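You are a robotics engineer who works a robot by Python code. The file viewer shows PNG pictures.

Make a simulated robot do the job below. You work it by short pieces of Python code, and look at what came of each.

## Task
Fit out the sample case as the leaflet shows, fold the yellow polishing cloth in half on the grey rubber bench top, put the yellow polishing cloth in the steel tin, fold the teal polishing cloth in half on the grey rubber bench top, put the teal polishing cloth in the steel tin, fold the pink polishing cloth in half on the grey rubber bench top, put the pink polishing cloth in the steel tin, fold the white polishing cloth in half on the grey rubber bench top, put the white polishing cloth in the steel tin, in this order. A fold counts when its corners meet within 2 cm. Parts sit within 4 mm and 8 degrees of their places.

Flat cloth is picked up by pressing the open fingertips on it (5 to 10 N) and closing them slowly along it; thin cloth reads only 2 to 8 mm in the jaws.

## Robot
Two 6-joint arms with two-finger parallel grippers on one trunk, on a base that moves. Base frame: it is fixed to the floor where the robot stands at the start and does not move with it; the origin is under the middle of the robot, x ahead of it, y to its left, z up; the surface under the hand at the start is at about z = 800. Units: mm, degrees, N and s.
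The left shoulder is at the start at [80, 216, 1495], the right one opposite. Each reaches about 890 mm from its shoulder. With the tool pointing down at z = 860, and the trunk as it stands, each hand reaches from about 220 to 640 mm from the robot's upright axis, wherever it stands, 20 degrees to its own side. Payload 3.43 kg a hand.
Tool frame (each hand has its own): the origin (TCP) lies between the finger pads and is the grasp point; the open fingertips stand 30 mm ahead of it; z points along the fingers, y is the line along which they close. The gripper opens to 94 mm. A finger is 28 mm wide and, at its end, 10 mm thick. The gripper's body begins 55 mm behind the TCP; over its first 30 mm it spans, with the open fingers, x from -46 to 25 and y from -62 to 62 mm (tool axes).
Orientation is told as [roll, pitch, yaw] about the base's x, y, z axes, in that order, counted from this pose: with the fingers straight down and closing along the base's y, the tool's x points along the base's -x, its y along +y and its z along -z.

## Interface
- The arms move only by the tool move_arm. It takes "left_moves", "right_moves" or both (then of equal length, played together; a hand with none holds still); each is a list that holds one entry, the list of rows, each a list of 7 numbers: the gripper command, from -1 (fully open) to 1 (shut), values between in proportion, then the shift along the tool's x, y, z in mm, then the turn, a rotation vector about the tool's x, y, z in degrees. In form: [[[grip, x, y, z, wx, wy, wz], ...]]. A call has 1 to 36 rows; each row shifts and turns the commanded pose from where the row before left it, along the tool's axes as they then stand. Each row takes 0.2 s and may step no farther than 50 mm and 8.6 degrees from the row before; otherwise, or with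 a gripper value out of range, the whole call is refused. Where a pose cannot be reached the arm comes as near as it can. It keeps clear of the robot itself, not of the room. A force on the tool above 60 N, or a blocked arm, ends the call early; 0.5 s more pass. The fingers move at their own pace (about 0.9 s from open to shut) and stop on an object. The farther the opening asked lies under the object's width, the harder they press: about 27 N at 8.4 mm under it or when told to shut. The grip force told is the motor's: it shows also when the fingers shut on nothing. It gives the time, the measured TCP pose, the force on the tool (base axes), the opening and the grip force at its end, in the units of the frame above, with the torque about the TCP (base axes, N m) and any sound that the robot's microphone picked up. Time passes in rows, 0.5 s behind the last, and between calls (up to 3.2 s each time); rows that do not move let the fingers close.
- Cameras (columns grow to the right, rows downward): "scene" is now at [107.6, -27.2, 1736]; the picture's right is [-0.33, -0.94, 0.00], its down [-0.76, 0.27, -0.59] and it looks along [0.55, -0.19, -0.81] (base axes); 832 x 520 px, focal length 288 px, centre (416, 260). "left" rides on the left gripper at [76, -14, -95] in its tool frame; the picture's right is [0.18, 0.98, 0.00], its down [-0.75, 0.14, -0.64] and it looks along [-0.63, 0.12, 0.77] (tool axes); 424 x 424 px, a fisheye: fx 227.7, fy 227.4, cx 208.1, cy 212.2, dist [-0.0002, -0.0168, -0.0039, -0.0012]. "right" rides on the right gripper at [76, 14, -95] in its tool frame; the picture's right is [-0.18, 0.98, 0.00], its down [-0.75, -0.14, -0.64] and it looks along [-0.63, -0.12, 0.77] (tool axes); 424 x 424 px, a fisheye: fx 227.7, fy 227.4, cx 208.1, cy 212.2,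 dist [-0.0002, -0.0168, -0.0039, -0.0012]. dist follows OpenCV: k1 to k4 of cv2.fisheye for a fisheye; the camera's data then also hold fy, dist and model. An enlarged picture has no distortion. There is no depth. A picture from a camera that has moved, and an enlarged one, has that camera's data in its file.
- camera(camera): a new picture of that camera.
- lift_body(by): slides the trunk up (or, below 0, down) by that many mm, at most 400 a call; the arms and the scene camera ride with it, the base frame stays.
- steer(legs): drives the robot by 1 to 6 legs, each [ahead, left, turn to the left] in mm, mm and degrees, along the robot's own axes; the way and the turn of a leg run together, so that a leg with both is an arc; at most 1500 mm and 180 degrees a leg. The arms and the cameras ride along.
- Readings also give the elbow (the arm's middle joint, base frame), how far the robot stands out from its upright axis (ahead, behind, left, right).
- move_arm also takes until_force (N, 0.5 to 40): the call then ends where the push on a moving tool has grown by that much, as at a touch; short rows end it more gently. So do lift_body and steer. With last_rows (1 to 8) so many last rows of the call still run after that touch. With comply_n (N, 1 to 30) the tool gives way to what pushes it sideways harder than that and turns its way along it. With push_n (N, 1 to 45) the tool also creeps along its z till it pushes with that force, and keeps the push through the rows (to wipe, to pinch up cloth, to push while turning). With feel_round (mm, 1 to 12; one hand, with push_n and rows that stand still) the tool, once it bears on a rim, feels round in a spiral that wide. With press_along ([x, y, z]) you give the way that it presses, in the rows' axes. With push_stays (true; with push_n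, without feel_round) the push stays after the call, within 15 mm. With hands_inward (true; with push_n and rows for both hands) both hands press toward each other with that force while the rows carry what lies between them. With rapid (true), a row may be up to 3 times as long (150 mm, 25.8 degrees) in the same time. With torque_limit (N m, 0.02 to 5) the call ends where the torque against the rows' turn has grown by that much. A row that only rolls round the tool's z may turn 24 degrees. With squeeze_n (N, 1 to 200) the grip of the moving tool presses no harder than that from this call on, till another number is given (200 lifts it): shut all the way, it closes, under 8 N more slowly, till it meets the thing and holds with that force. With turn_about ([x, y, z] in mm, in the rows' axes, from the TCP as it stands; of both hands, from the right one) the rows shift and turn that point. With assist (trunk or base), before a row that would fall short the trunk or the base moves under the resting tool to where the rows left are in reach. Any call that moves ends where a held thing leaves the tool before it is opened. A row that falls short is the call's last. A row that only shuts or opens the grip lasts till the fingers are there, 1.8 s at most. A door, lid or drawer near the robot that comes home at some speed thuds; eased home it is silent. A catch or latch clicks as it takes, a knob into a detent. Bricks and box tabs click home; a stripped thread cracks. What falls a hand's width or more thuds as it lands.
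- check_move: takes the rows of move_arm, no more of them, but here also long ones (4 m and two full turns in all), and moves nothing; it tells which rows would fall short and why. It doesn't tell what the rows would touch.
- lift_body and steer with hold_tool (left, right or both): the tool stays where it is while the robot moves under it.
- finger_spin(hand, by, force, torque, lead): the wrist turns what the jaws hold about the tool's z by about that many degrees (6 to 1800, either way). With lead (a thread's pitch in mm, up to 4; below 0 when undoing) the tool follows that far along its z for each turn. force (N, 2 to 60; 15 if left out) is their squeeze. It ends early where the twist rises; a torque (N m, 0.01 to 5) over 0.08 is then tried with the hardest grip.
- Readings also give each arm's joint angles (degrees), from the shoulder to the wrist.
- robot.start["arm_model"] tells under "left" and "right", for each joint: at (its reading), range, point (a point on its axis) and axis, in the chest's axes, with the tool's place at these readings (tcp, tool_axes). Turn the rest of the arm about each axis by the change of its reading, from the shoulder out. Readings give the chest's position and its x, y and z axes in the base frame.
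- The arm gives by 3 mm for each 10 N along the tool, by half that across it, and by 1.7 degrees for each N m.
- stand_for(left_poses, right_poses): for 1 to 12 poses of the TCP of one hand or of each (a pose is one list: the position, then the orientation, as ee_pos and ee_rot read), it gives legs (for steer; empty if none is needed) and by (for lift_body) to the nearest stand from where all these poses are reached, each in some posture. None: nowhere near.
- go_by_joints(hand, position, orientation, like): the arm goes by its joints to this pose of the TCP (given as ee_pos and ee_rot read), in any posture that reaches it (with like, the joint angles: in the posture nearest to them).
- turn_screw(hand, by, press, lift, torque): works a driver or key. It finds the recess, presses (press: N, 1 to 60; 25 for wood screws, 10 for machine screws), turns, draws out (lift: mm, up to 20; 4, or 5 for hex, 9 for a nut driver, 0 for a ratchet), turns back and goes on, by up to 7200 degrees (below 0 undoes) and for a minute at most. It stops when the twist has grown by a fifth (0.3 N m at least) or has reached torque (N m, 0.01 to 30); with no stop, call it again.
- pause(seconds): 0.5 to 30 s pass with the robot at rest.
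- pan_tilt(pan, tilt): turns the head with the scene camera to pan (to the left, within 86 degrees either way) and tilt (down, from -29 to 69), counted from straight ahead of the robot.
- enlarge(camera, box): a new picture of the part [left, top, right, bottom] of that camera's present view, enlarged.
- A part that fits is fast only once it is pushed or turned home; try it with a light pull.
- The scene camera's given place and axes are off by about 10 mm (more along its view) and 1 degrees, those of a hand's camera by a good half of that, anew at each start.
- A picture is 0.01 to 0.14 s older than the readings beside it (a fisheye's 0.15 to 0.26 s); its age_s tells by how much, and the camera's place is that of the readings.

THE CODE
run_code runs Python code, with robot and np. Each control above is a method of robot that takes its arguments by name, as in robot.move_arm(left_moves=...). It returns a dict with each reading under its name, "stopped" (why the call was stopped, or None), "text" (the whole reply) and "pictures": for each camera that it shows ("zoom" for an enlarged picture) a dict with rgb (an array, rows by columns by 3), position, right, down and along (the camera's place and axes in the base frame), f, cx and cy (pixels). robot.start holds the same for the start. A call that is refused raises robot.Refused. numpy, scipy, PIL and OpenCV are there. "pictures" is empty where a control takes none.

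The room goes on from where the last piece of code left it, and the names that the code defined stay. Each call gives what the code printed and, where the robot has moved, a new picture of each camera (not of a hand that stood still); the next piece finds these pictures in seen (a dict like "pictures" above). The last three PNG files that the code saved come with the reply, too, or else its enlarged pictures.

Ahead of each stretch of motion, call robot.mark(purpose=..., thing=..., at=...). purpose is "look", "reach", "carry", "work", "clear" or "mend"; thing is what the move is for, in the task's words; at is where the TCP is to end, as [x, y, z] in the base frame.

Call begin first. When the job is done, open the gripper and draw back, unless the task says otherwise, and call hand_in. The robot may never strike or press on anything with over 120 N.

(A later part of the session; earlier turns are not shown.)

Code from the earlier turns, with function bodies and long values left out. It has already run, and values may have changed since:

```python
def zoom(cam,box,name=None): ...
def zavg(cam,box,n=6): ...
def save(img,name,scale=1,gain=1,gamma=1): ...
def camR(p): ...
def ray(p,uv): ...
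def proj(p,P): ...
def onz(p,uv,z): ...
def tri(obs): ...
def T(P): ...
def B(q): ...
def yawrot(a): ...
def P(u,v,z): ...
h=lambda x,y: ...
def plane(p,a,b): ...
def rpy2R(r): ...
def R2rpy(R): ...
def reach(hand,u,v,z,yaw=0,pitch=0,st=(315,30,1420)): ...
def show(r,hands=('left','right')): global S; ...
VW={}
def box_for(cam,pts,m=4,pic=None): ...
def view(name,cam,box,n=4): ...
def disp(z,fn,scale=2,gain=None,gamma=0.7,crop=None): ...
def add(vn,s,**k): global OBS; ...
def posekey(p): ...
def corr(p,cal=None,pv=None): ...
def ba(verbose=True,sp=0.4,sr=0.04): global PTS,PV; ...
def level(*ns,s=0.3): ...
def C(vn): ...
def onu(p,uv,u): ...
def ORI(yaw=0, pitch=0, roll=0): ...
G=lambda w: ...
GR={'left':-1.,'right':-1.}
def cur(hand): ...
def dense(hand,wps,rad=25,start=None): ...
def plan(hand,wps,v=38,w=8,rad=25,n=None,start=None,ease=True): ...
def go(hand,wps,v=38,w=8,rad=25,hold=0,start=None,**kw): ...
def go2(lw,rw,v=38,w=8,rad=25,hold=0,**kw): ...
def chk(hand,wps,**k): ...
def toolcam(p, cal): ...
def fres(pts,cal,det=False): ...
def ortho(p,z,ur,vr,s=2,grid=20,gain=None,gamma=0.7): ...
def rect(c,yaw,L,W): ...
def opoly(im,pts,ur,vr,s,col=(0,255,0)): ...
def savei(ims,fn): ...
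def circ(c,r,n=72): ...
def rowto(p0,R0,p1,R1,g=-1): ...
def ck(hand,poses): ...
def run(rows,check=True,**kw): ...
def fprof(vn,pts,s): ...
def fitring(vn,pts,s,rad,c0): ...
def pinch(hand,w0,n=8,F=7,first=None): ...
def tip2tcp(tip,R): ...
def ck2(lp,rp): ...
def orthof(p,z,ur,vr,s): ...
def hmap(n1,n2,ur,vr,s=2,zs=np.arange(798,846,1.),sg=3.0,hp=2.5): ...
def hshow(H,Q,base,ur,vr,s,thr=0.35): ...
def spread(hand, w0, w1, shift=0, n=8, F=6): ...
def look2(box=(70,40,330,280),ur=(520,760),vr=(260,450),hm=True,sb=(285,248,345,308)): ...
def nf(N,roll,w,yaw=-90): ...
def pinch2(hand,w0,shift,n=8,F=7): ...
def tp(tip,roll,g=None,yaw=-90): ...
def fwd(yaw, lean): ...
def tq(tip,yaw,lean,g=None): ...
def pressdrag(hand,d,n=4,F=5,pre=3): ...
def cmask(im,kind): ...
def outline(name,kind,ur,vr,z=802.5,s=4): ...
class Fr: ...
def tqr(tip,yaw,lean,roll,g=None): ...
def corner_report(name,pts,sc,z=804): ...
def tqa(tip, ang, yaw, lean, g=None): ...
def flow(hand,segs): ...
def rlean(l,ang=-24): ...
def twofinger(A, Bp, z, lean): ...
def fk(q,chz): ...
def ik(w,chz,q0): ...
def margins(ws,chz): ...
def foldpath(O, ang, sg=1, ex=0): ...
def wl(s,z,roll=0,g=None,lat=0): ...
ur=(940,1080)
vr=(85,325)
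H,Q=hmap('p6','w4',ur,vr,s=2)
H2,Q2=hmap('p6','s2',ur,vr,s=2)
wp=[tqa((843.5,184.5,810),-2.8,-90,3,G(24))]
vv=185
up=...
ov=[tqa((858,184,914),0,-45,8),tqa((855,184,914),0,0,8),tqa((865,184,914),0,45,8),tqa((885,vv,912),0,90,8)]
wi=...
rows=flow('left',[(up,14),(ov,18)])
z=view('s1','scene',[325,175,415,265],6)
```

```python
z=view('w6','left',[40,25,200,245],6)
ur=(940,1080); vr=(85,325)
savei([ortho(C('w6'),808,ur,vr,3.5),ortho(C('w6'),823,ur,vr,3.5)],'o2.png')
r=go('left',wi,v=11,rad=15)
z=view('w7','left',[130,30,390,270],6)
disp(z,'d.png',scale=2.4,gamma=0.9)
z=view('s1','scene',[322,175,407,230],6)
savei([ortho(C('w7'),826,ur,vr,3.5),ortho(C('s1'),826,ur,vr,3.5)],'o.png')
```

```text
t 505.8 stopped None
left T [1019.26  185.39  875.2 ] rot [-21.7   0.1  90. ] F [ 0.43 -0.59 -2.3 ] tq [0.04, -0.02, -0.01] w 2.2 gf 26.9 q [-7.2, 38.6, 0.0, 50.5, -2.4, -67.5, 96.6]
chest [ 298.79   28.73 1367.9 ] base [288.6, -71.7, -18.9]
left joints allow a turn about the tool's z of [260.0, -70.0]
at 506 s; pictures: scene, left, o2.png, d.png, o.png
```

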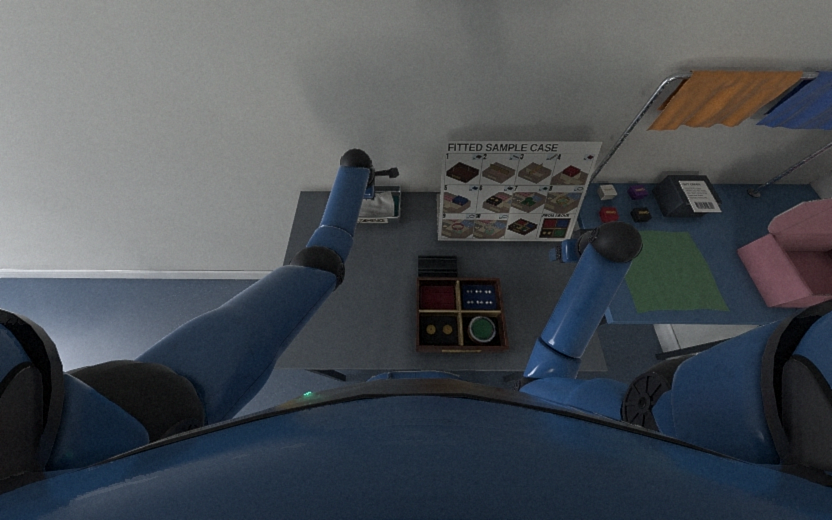

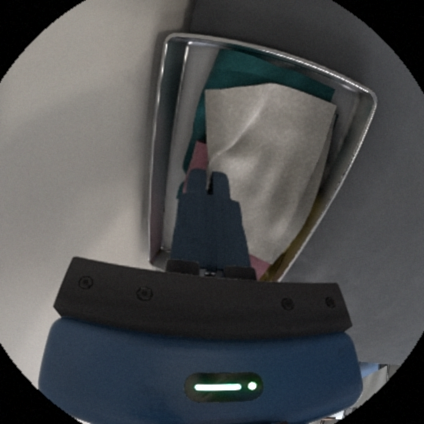

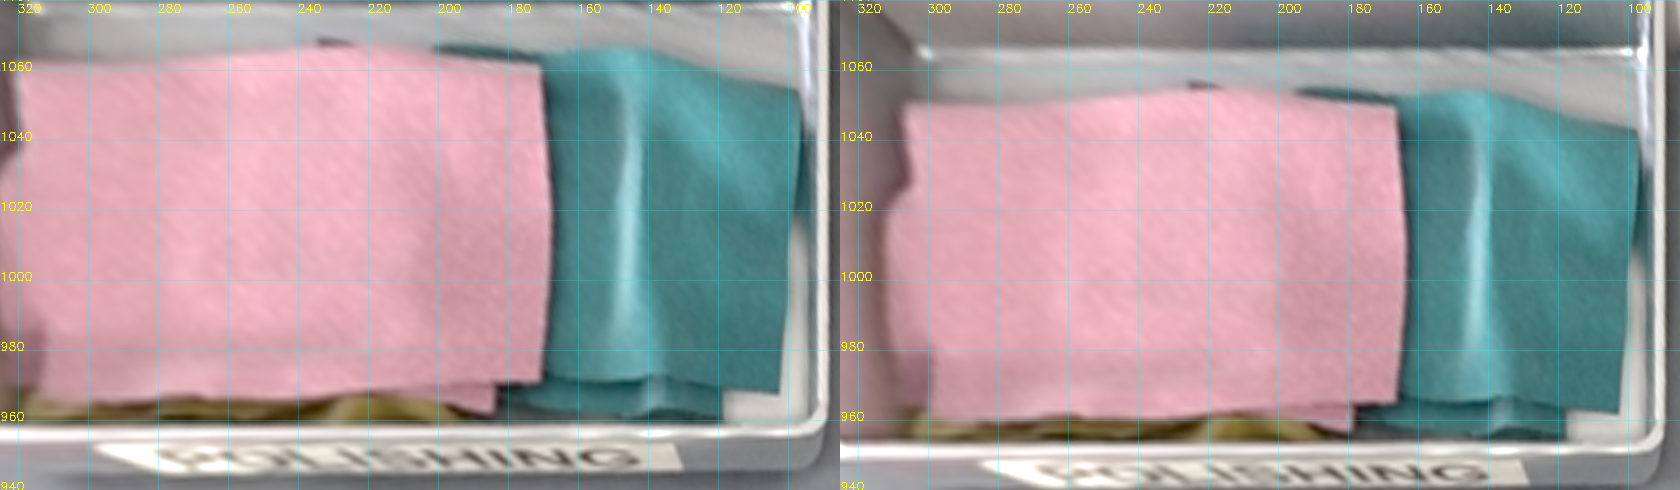

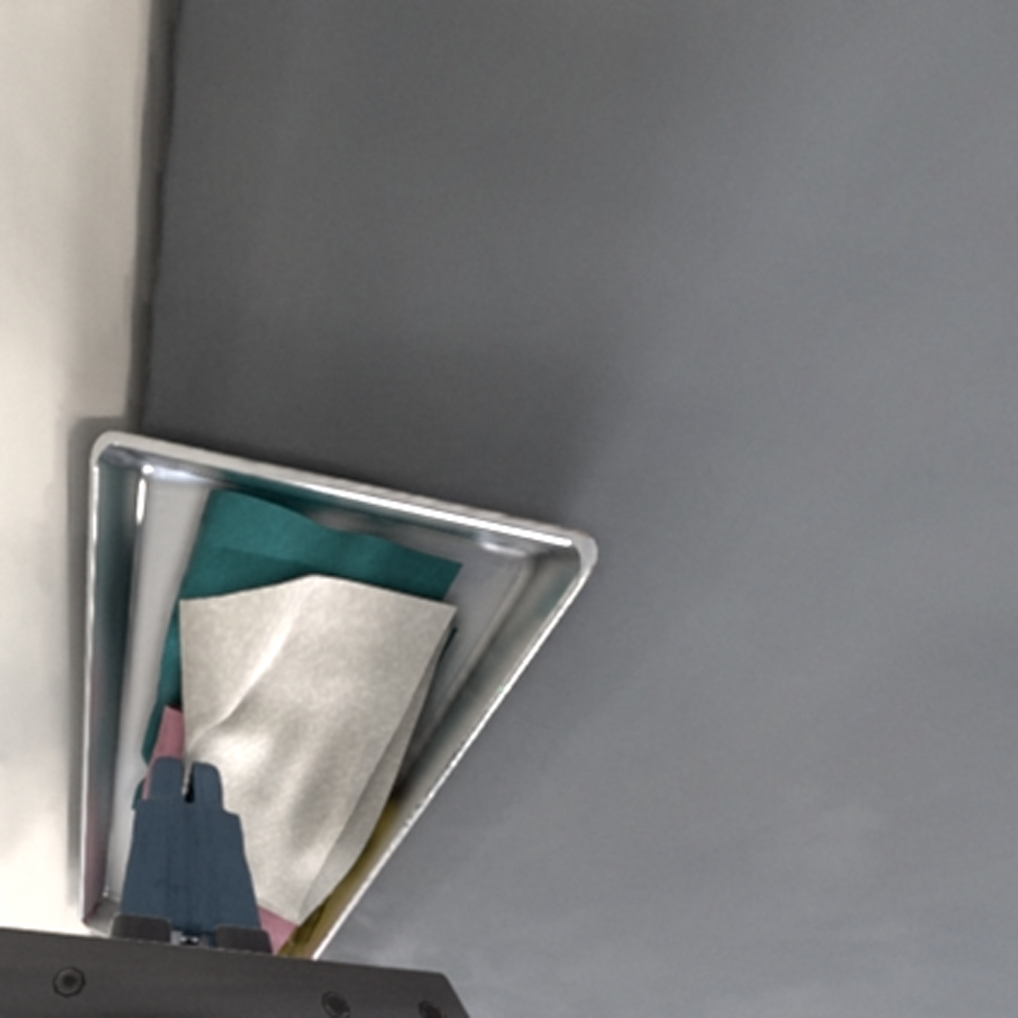

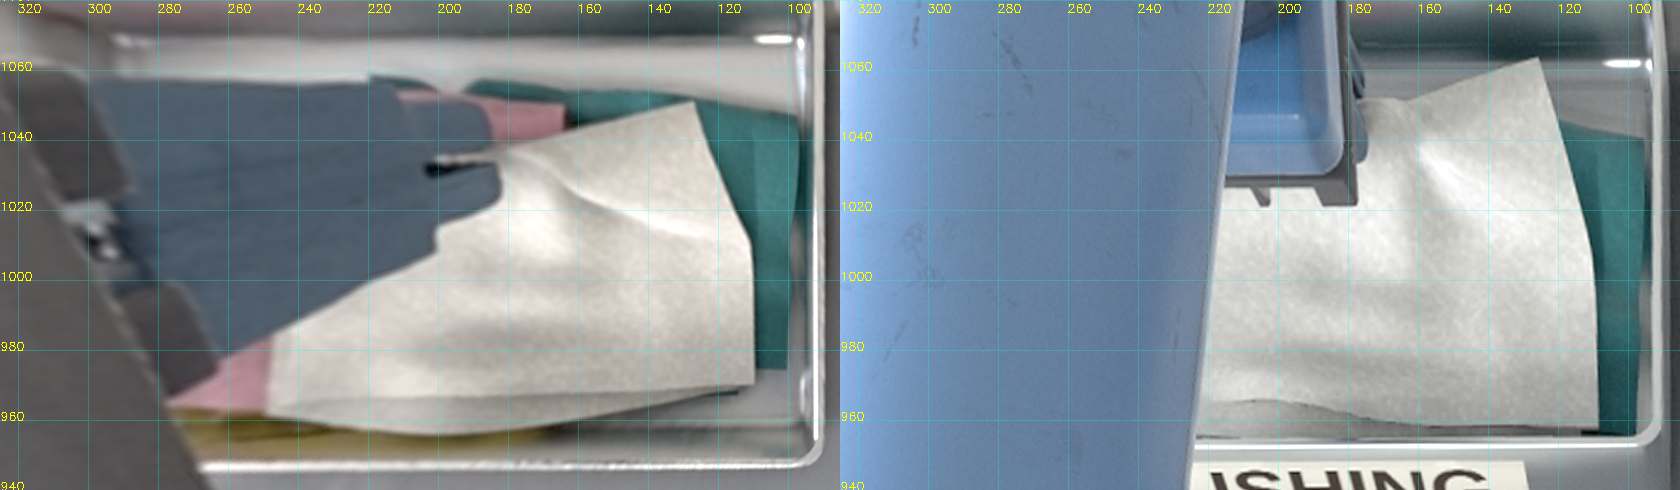

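```python
z=view('w8','left',[285,65,365,145],8)
disp(z,'d.png',scale=2.2,gamma=0.6)
print(T(C('w8')['position']))
savei([ortho(C('w8'),808,(940,1000),(85,150),10,grid=10,gamma=0.5)],'o.png')
z=view('w9','left',[235,195,325,285],8)
disp(z,'e.png',scale=2.2,gamma=0.8)
```

```text
[997.77 103.69 968.31]
at 506 s; pictures: d.png, o.png, e.png
```

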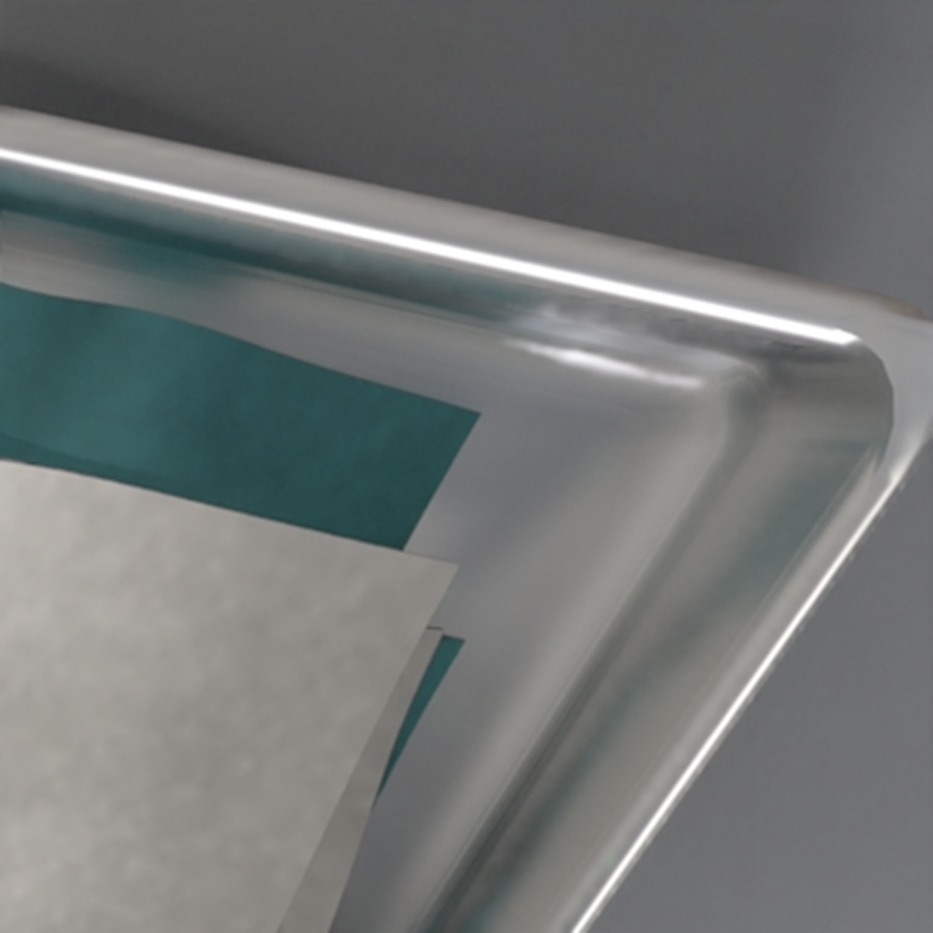

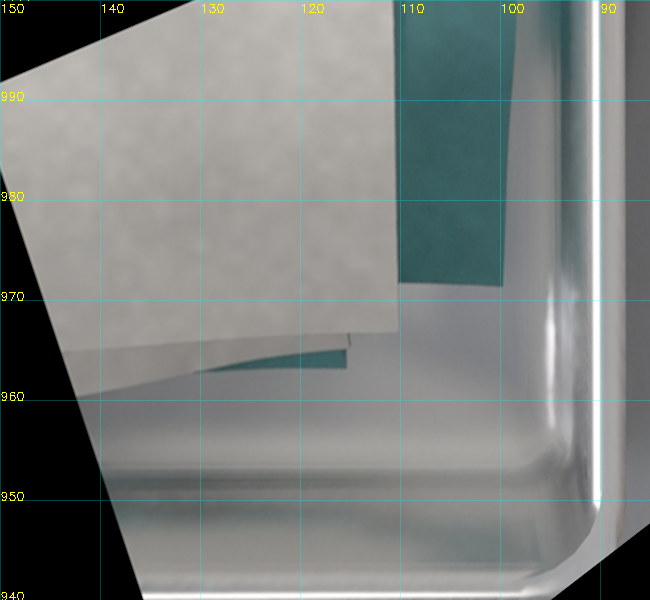

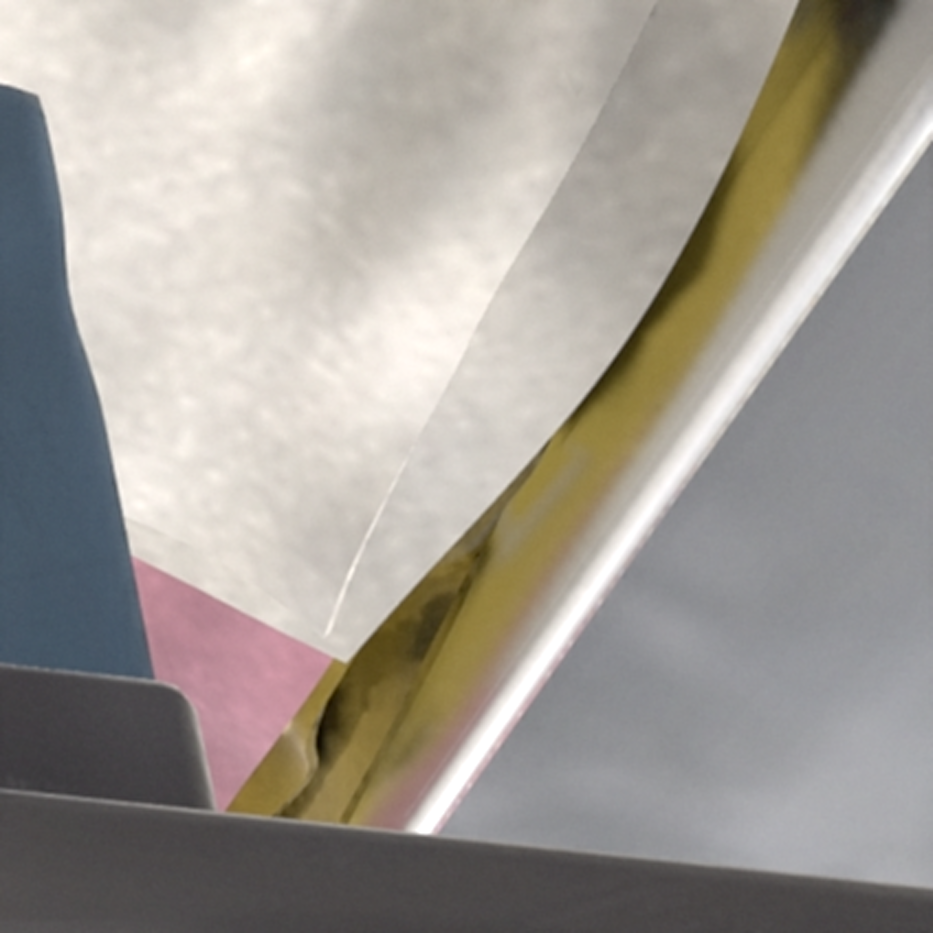

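```python
wp=[tqa((1035,vv,839),0,90,22),tqa((1044,vv,844),0,90,23,G(24))]
wp2=[tqa((1041,vv,860),0,90,22,G(24)),tqa((1015,vv+4,884),0,90,19,G(40))]
print(ck('left',[(x[0],x[1]) for x in wp+wp2]))
robot.mark(purpose='clear',thing='white polishing cloth',at=[float(x) for x in B(wp2[-1][0])])
rows=plan('left',wp,v=7,rad=2); rows+=[[G(24),0,0,0,0,0,0]]*2
GR['left']=G(24)
rows+=plan('left',wp2,v=14,rad=8,start=(B(wp[-1][0]),wp[-1][1]))
r=run({'left':rows})
z=view('w7','left',[130,30,370,270],6)
disp(z,'d.png',scale=2.4,gamma=0.9)
z=view('s1','scene',[322,175,407,230],6); disp(z,'e.png',scale=1.5,gamma=0.9)
savei([ortho(C('w7'),826,ur,vr,3.5),ortho(C('s1'),826,ur,vr,3.5)],'o.png')
```

```text
every row is in reach
t 508.4 stopped None
left T [1005.43  189.19  913.1 ] rot [-19.4   0.1  90. ] F [ 1.02 -1.33 -1.1 ] tq [0.09, -0.14, -0.05] w 40.4 gf 0.1 q [-6.8, 36.7, 0.0, 61.3, -1.8, -78.6, 95.8]
chest [ 298.67   28.79 1367.9 ] base [288.6, -71.7, -18.9]
left joints allow a turn about the tool's z of [260.0, -70.0]
at 508 s; pictures: scene, left, d.png, e.png, o.png
```

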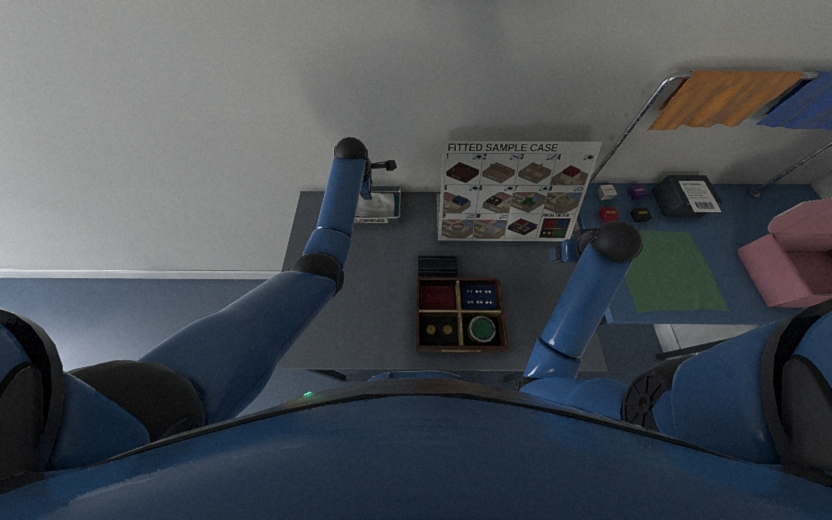

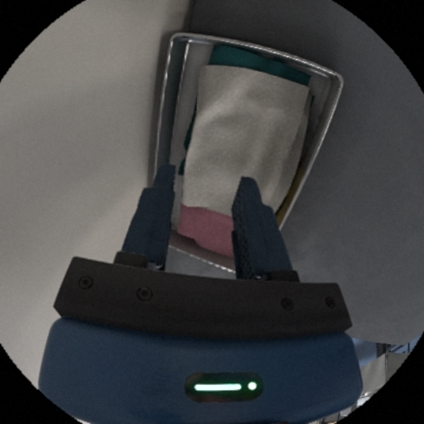

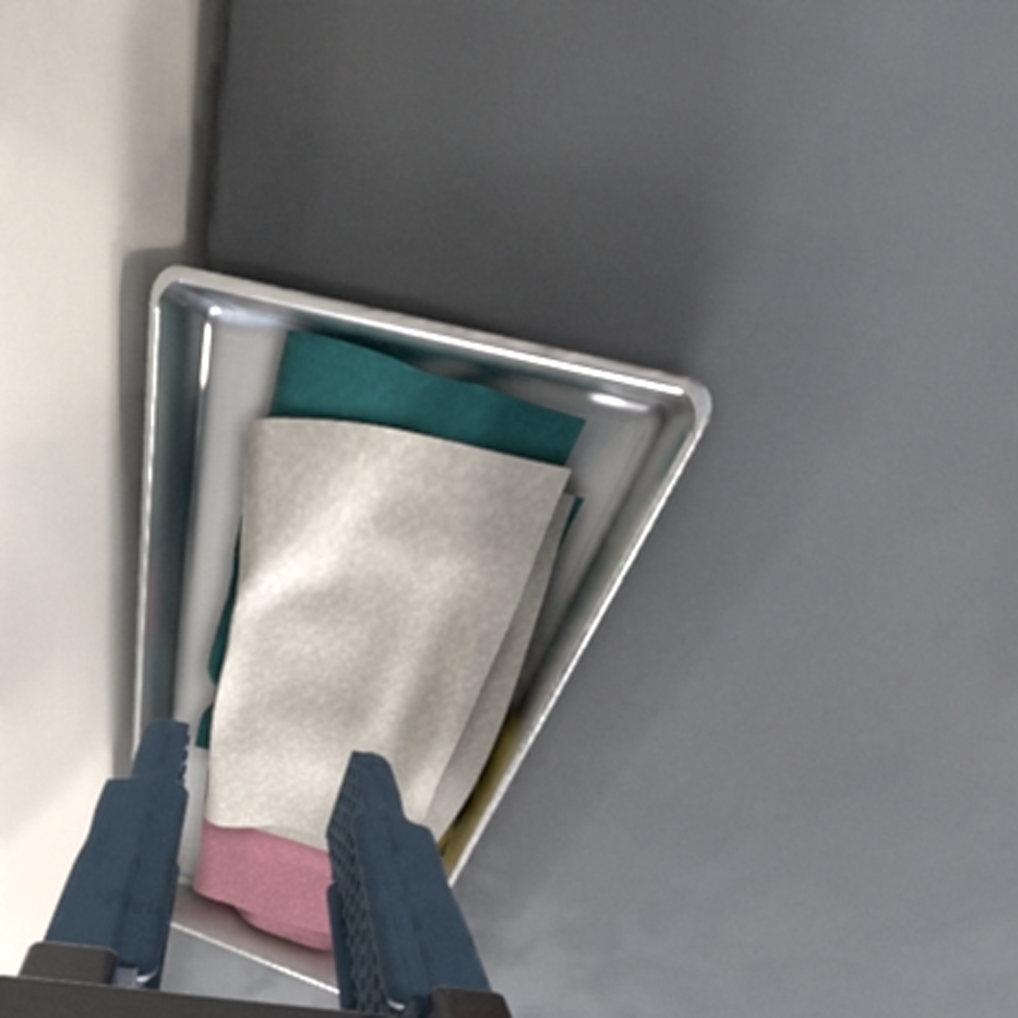

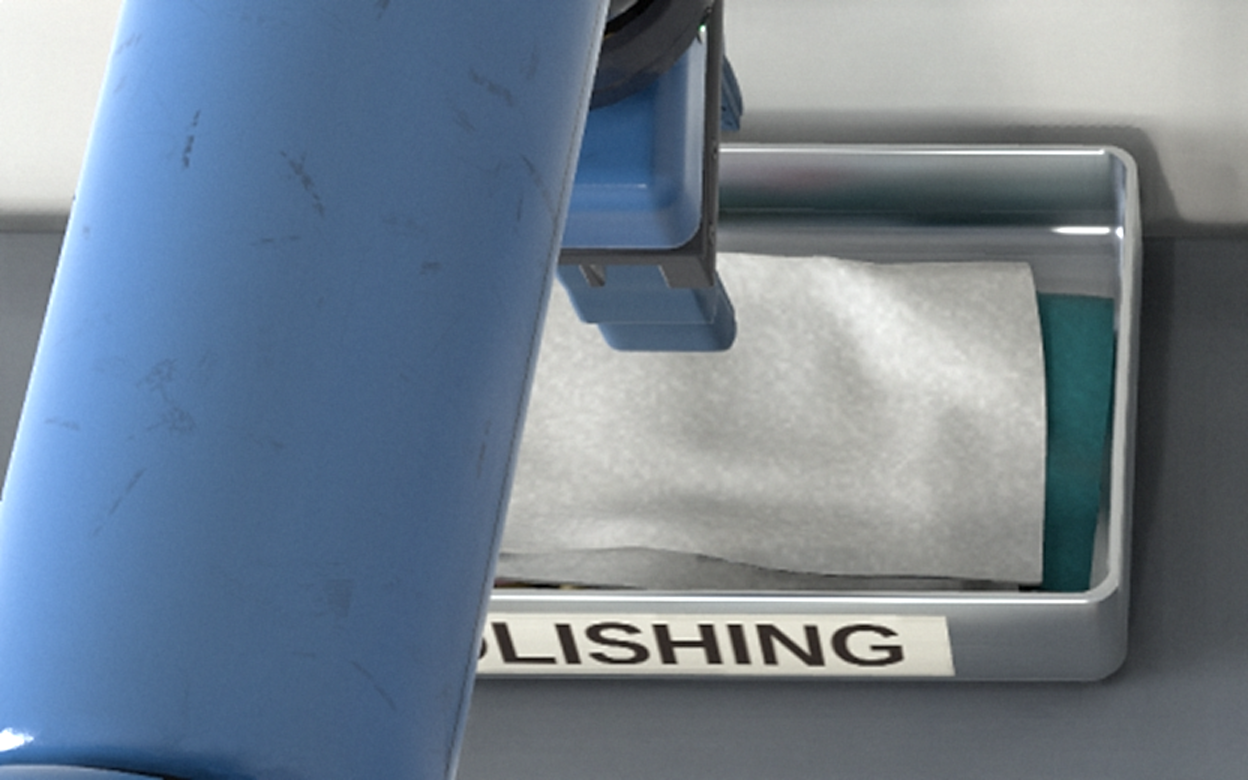

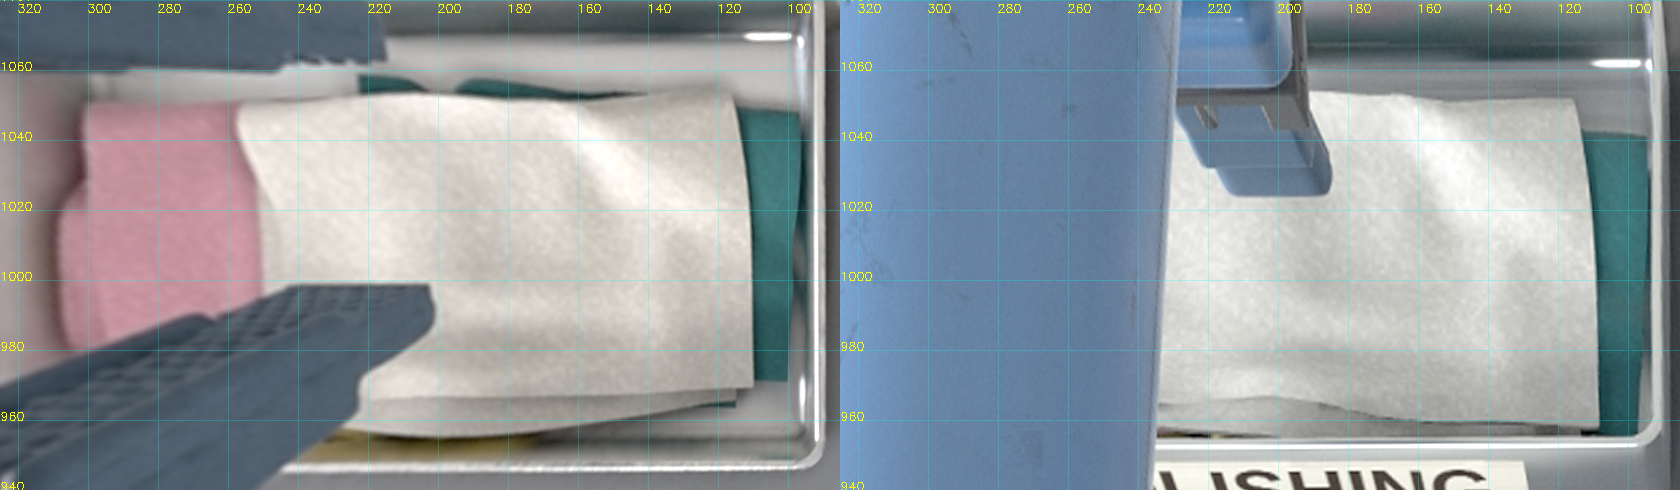

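```python
z=view('w8','left',[270,55,350,135],8)
print(T(C('w8')['position']))
savei([ortho(C('w8'),808,(940,1000),(85,150),10,grid=10,gamma=0.5)],'o.png')
H,Q=hmap('w7','s1',ur,vr,s=2)
savei([hshow(H,Q,ortho(C('w7'),826,ur,vr,2),ur,vr,2)],'o2.png')
```

```text
[ 987.93  107.57 1007.1 ]
at 508 s; pictures: o.png, o2.png
```

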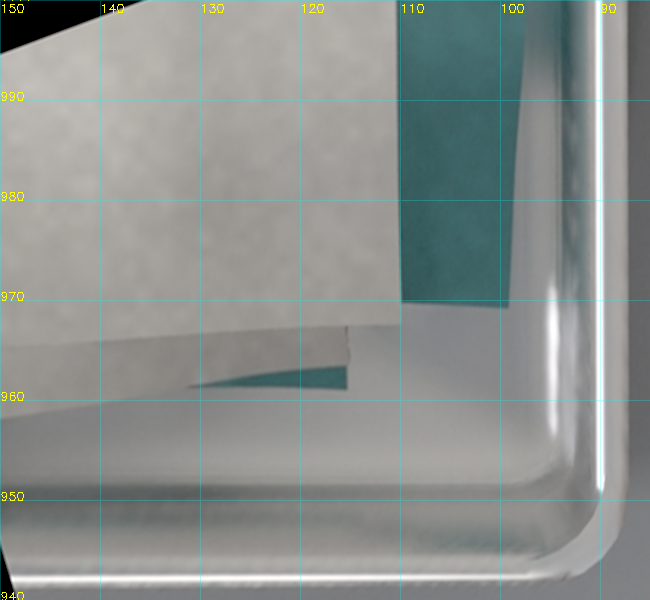

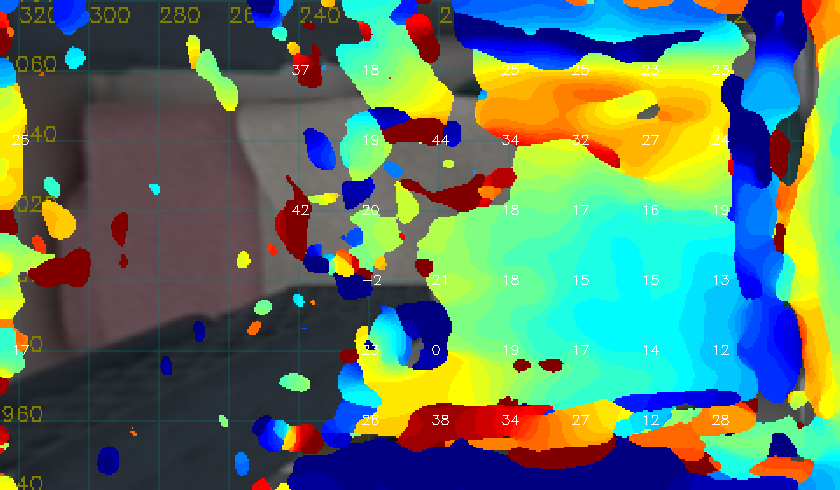

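```python
wp=[tq((930,250,900),90,16,-1),tq((760,350,905),90,16,-1)]
print(ck('left',[(x[0],x[1]) for x in wp]))
robot.mark(purpose='clear',thing='steel tin',at=[float(x) for x in B(wp[-1][0])])
r=go('left',wp,v=34,rad=25)
z=view('s1','scene',[322,178,407,231],8); disp(z,'e.png',scale=1.8,gamma=0.9)
z=view('s3','scene',[405,272,520,358],8); disp(z,'d.png',scale=1.8,gamma=0.8)
z=view('s4','scene',[436,138,604,245],6); disp(z,'o.png',scale=1.8,gamma=0.9)
```

```text
every row is in reach
t 510.8 stopped None
left T [751.86 349.64 934.5 ] rot [-15.8  -0.2  89.9] F [ 0.71 -0.49 -2.3 ] tq [0.18, -0.23, -0.07] w 93.9 gf 0.1 q [16.7, 1.1, 0.0, 118.7, 4.8, -104.6, 73.9]
chest [ 298.57   28.75 1367.9 ] base [288.6, -71.7, -18.9]
left joints allow a turn about the tool's z of [240.0, -90.0]
at 511 s; pictures: scene, left, e.png, d.png, o.png
```

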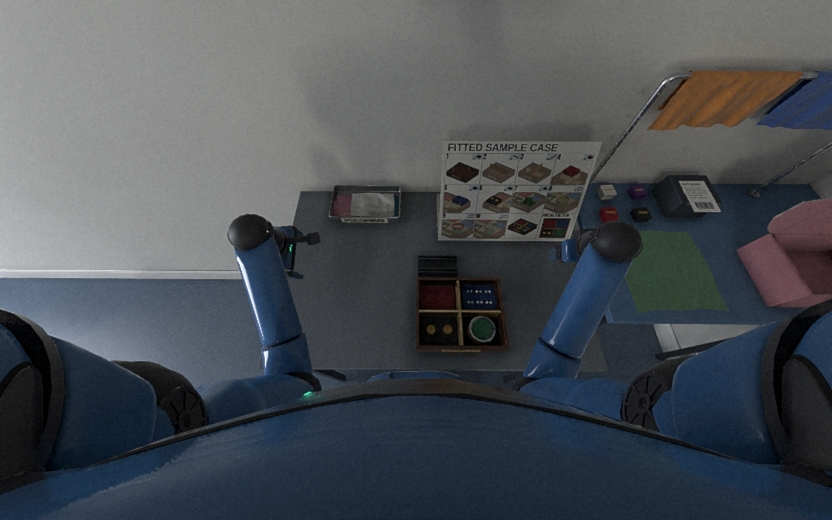

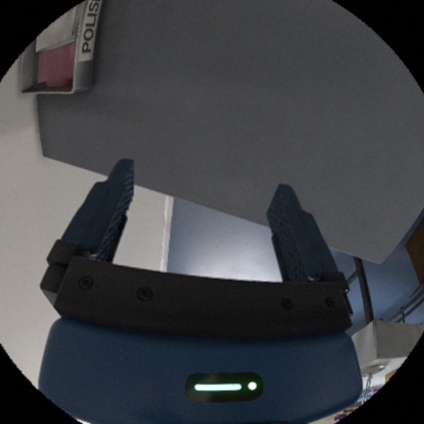

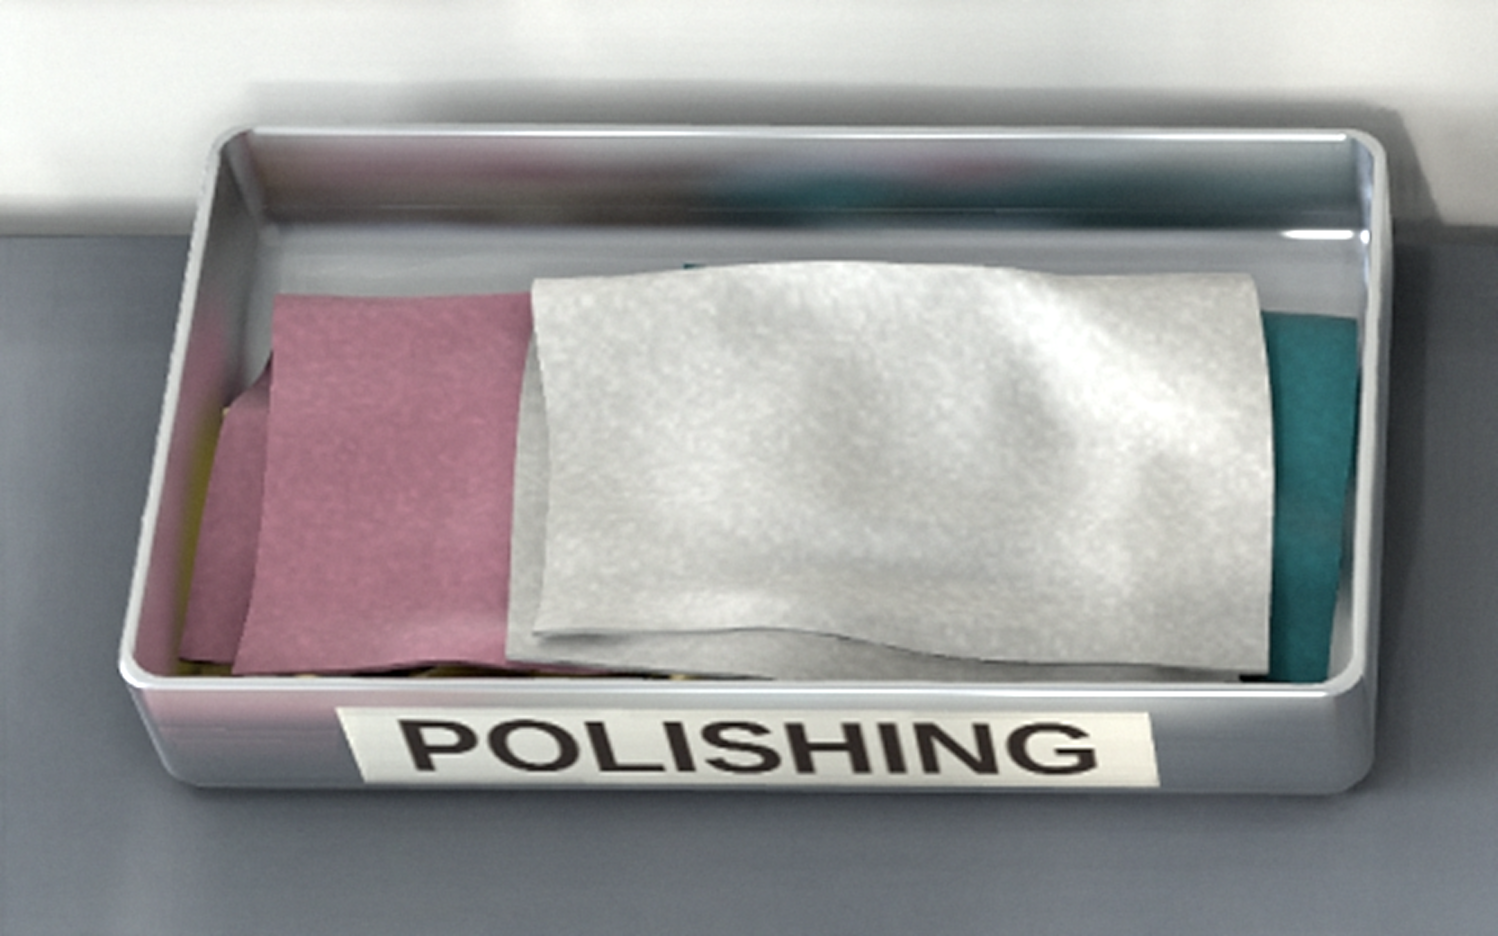

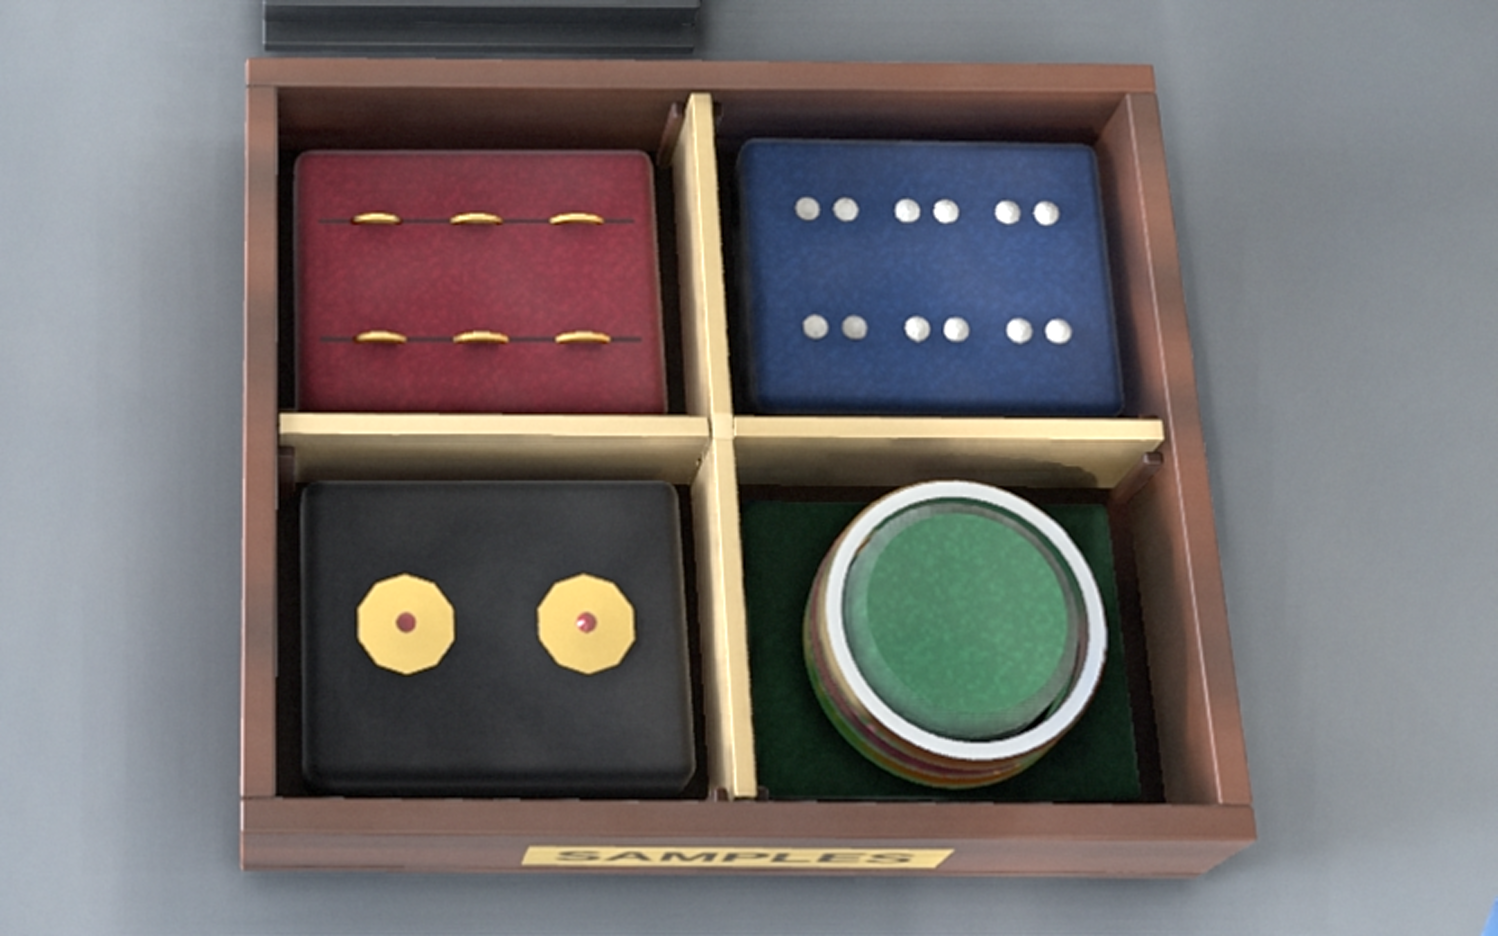

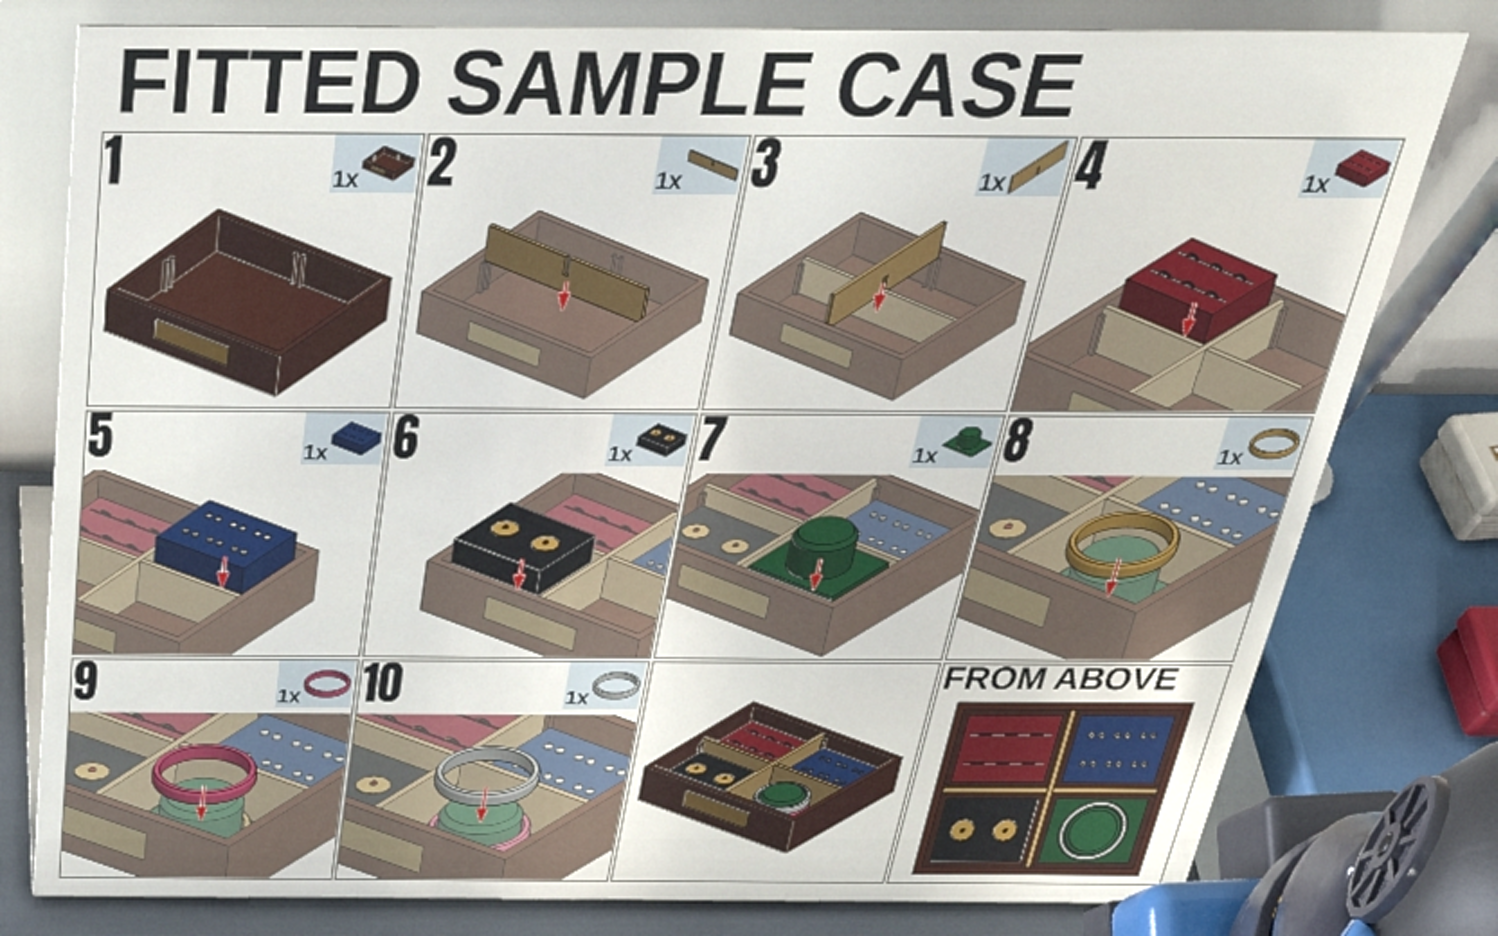

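Request:
hand_in()

```text
Handed in.
```

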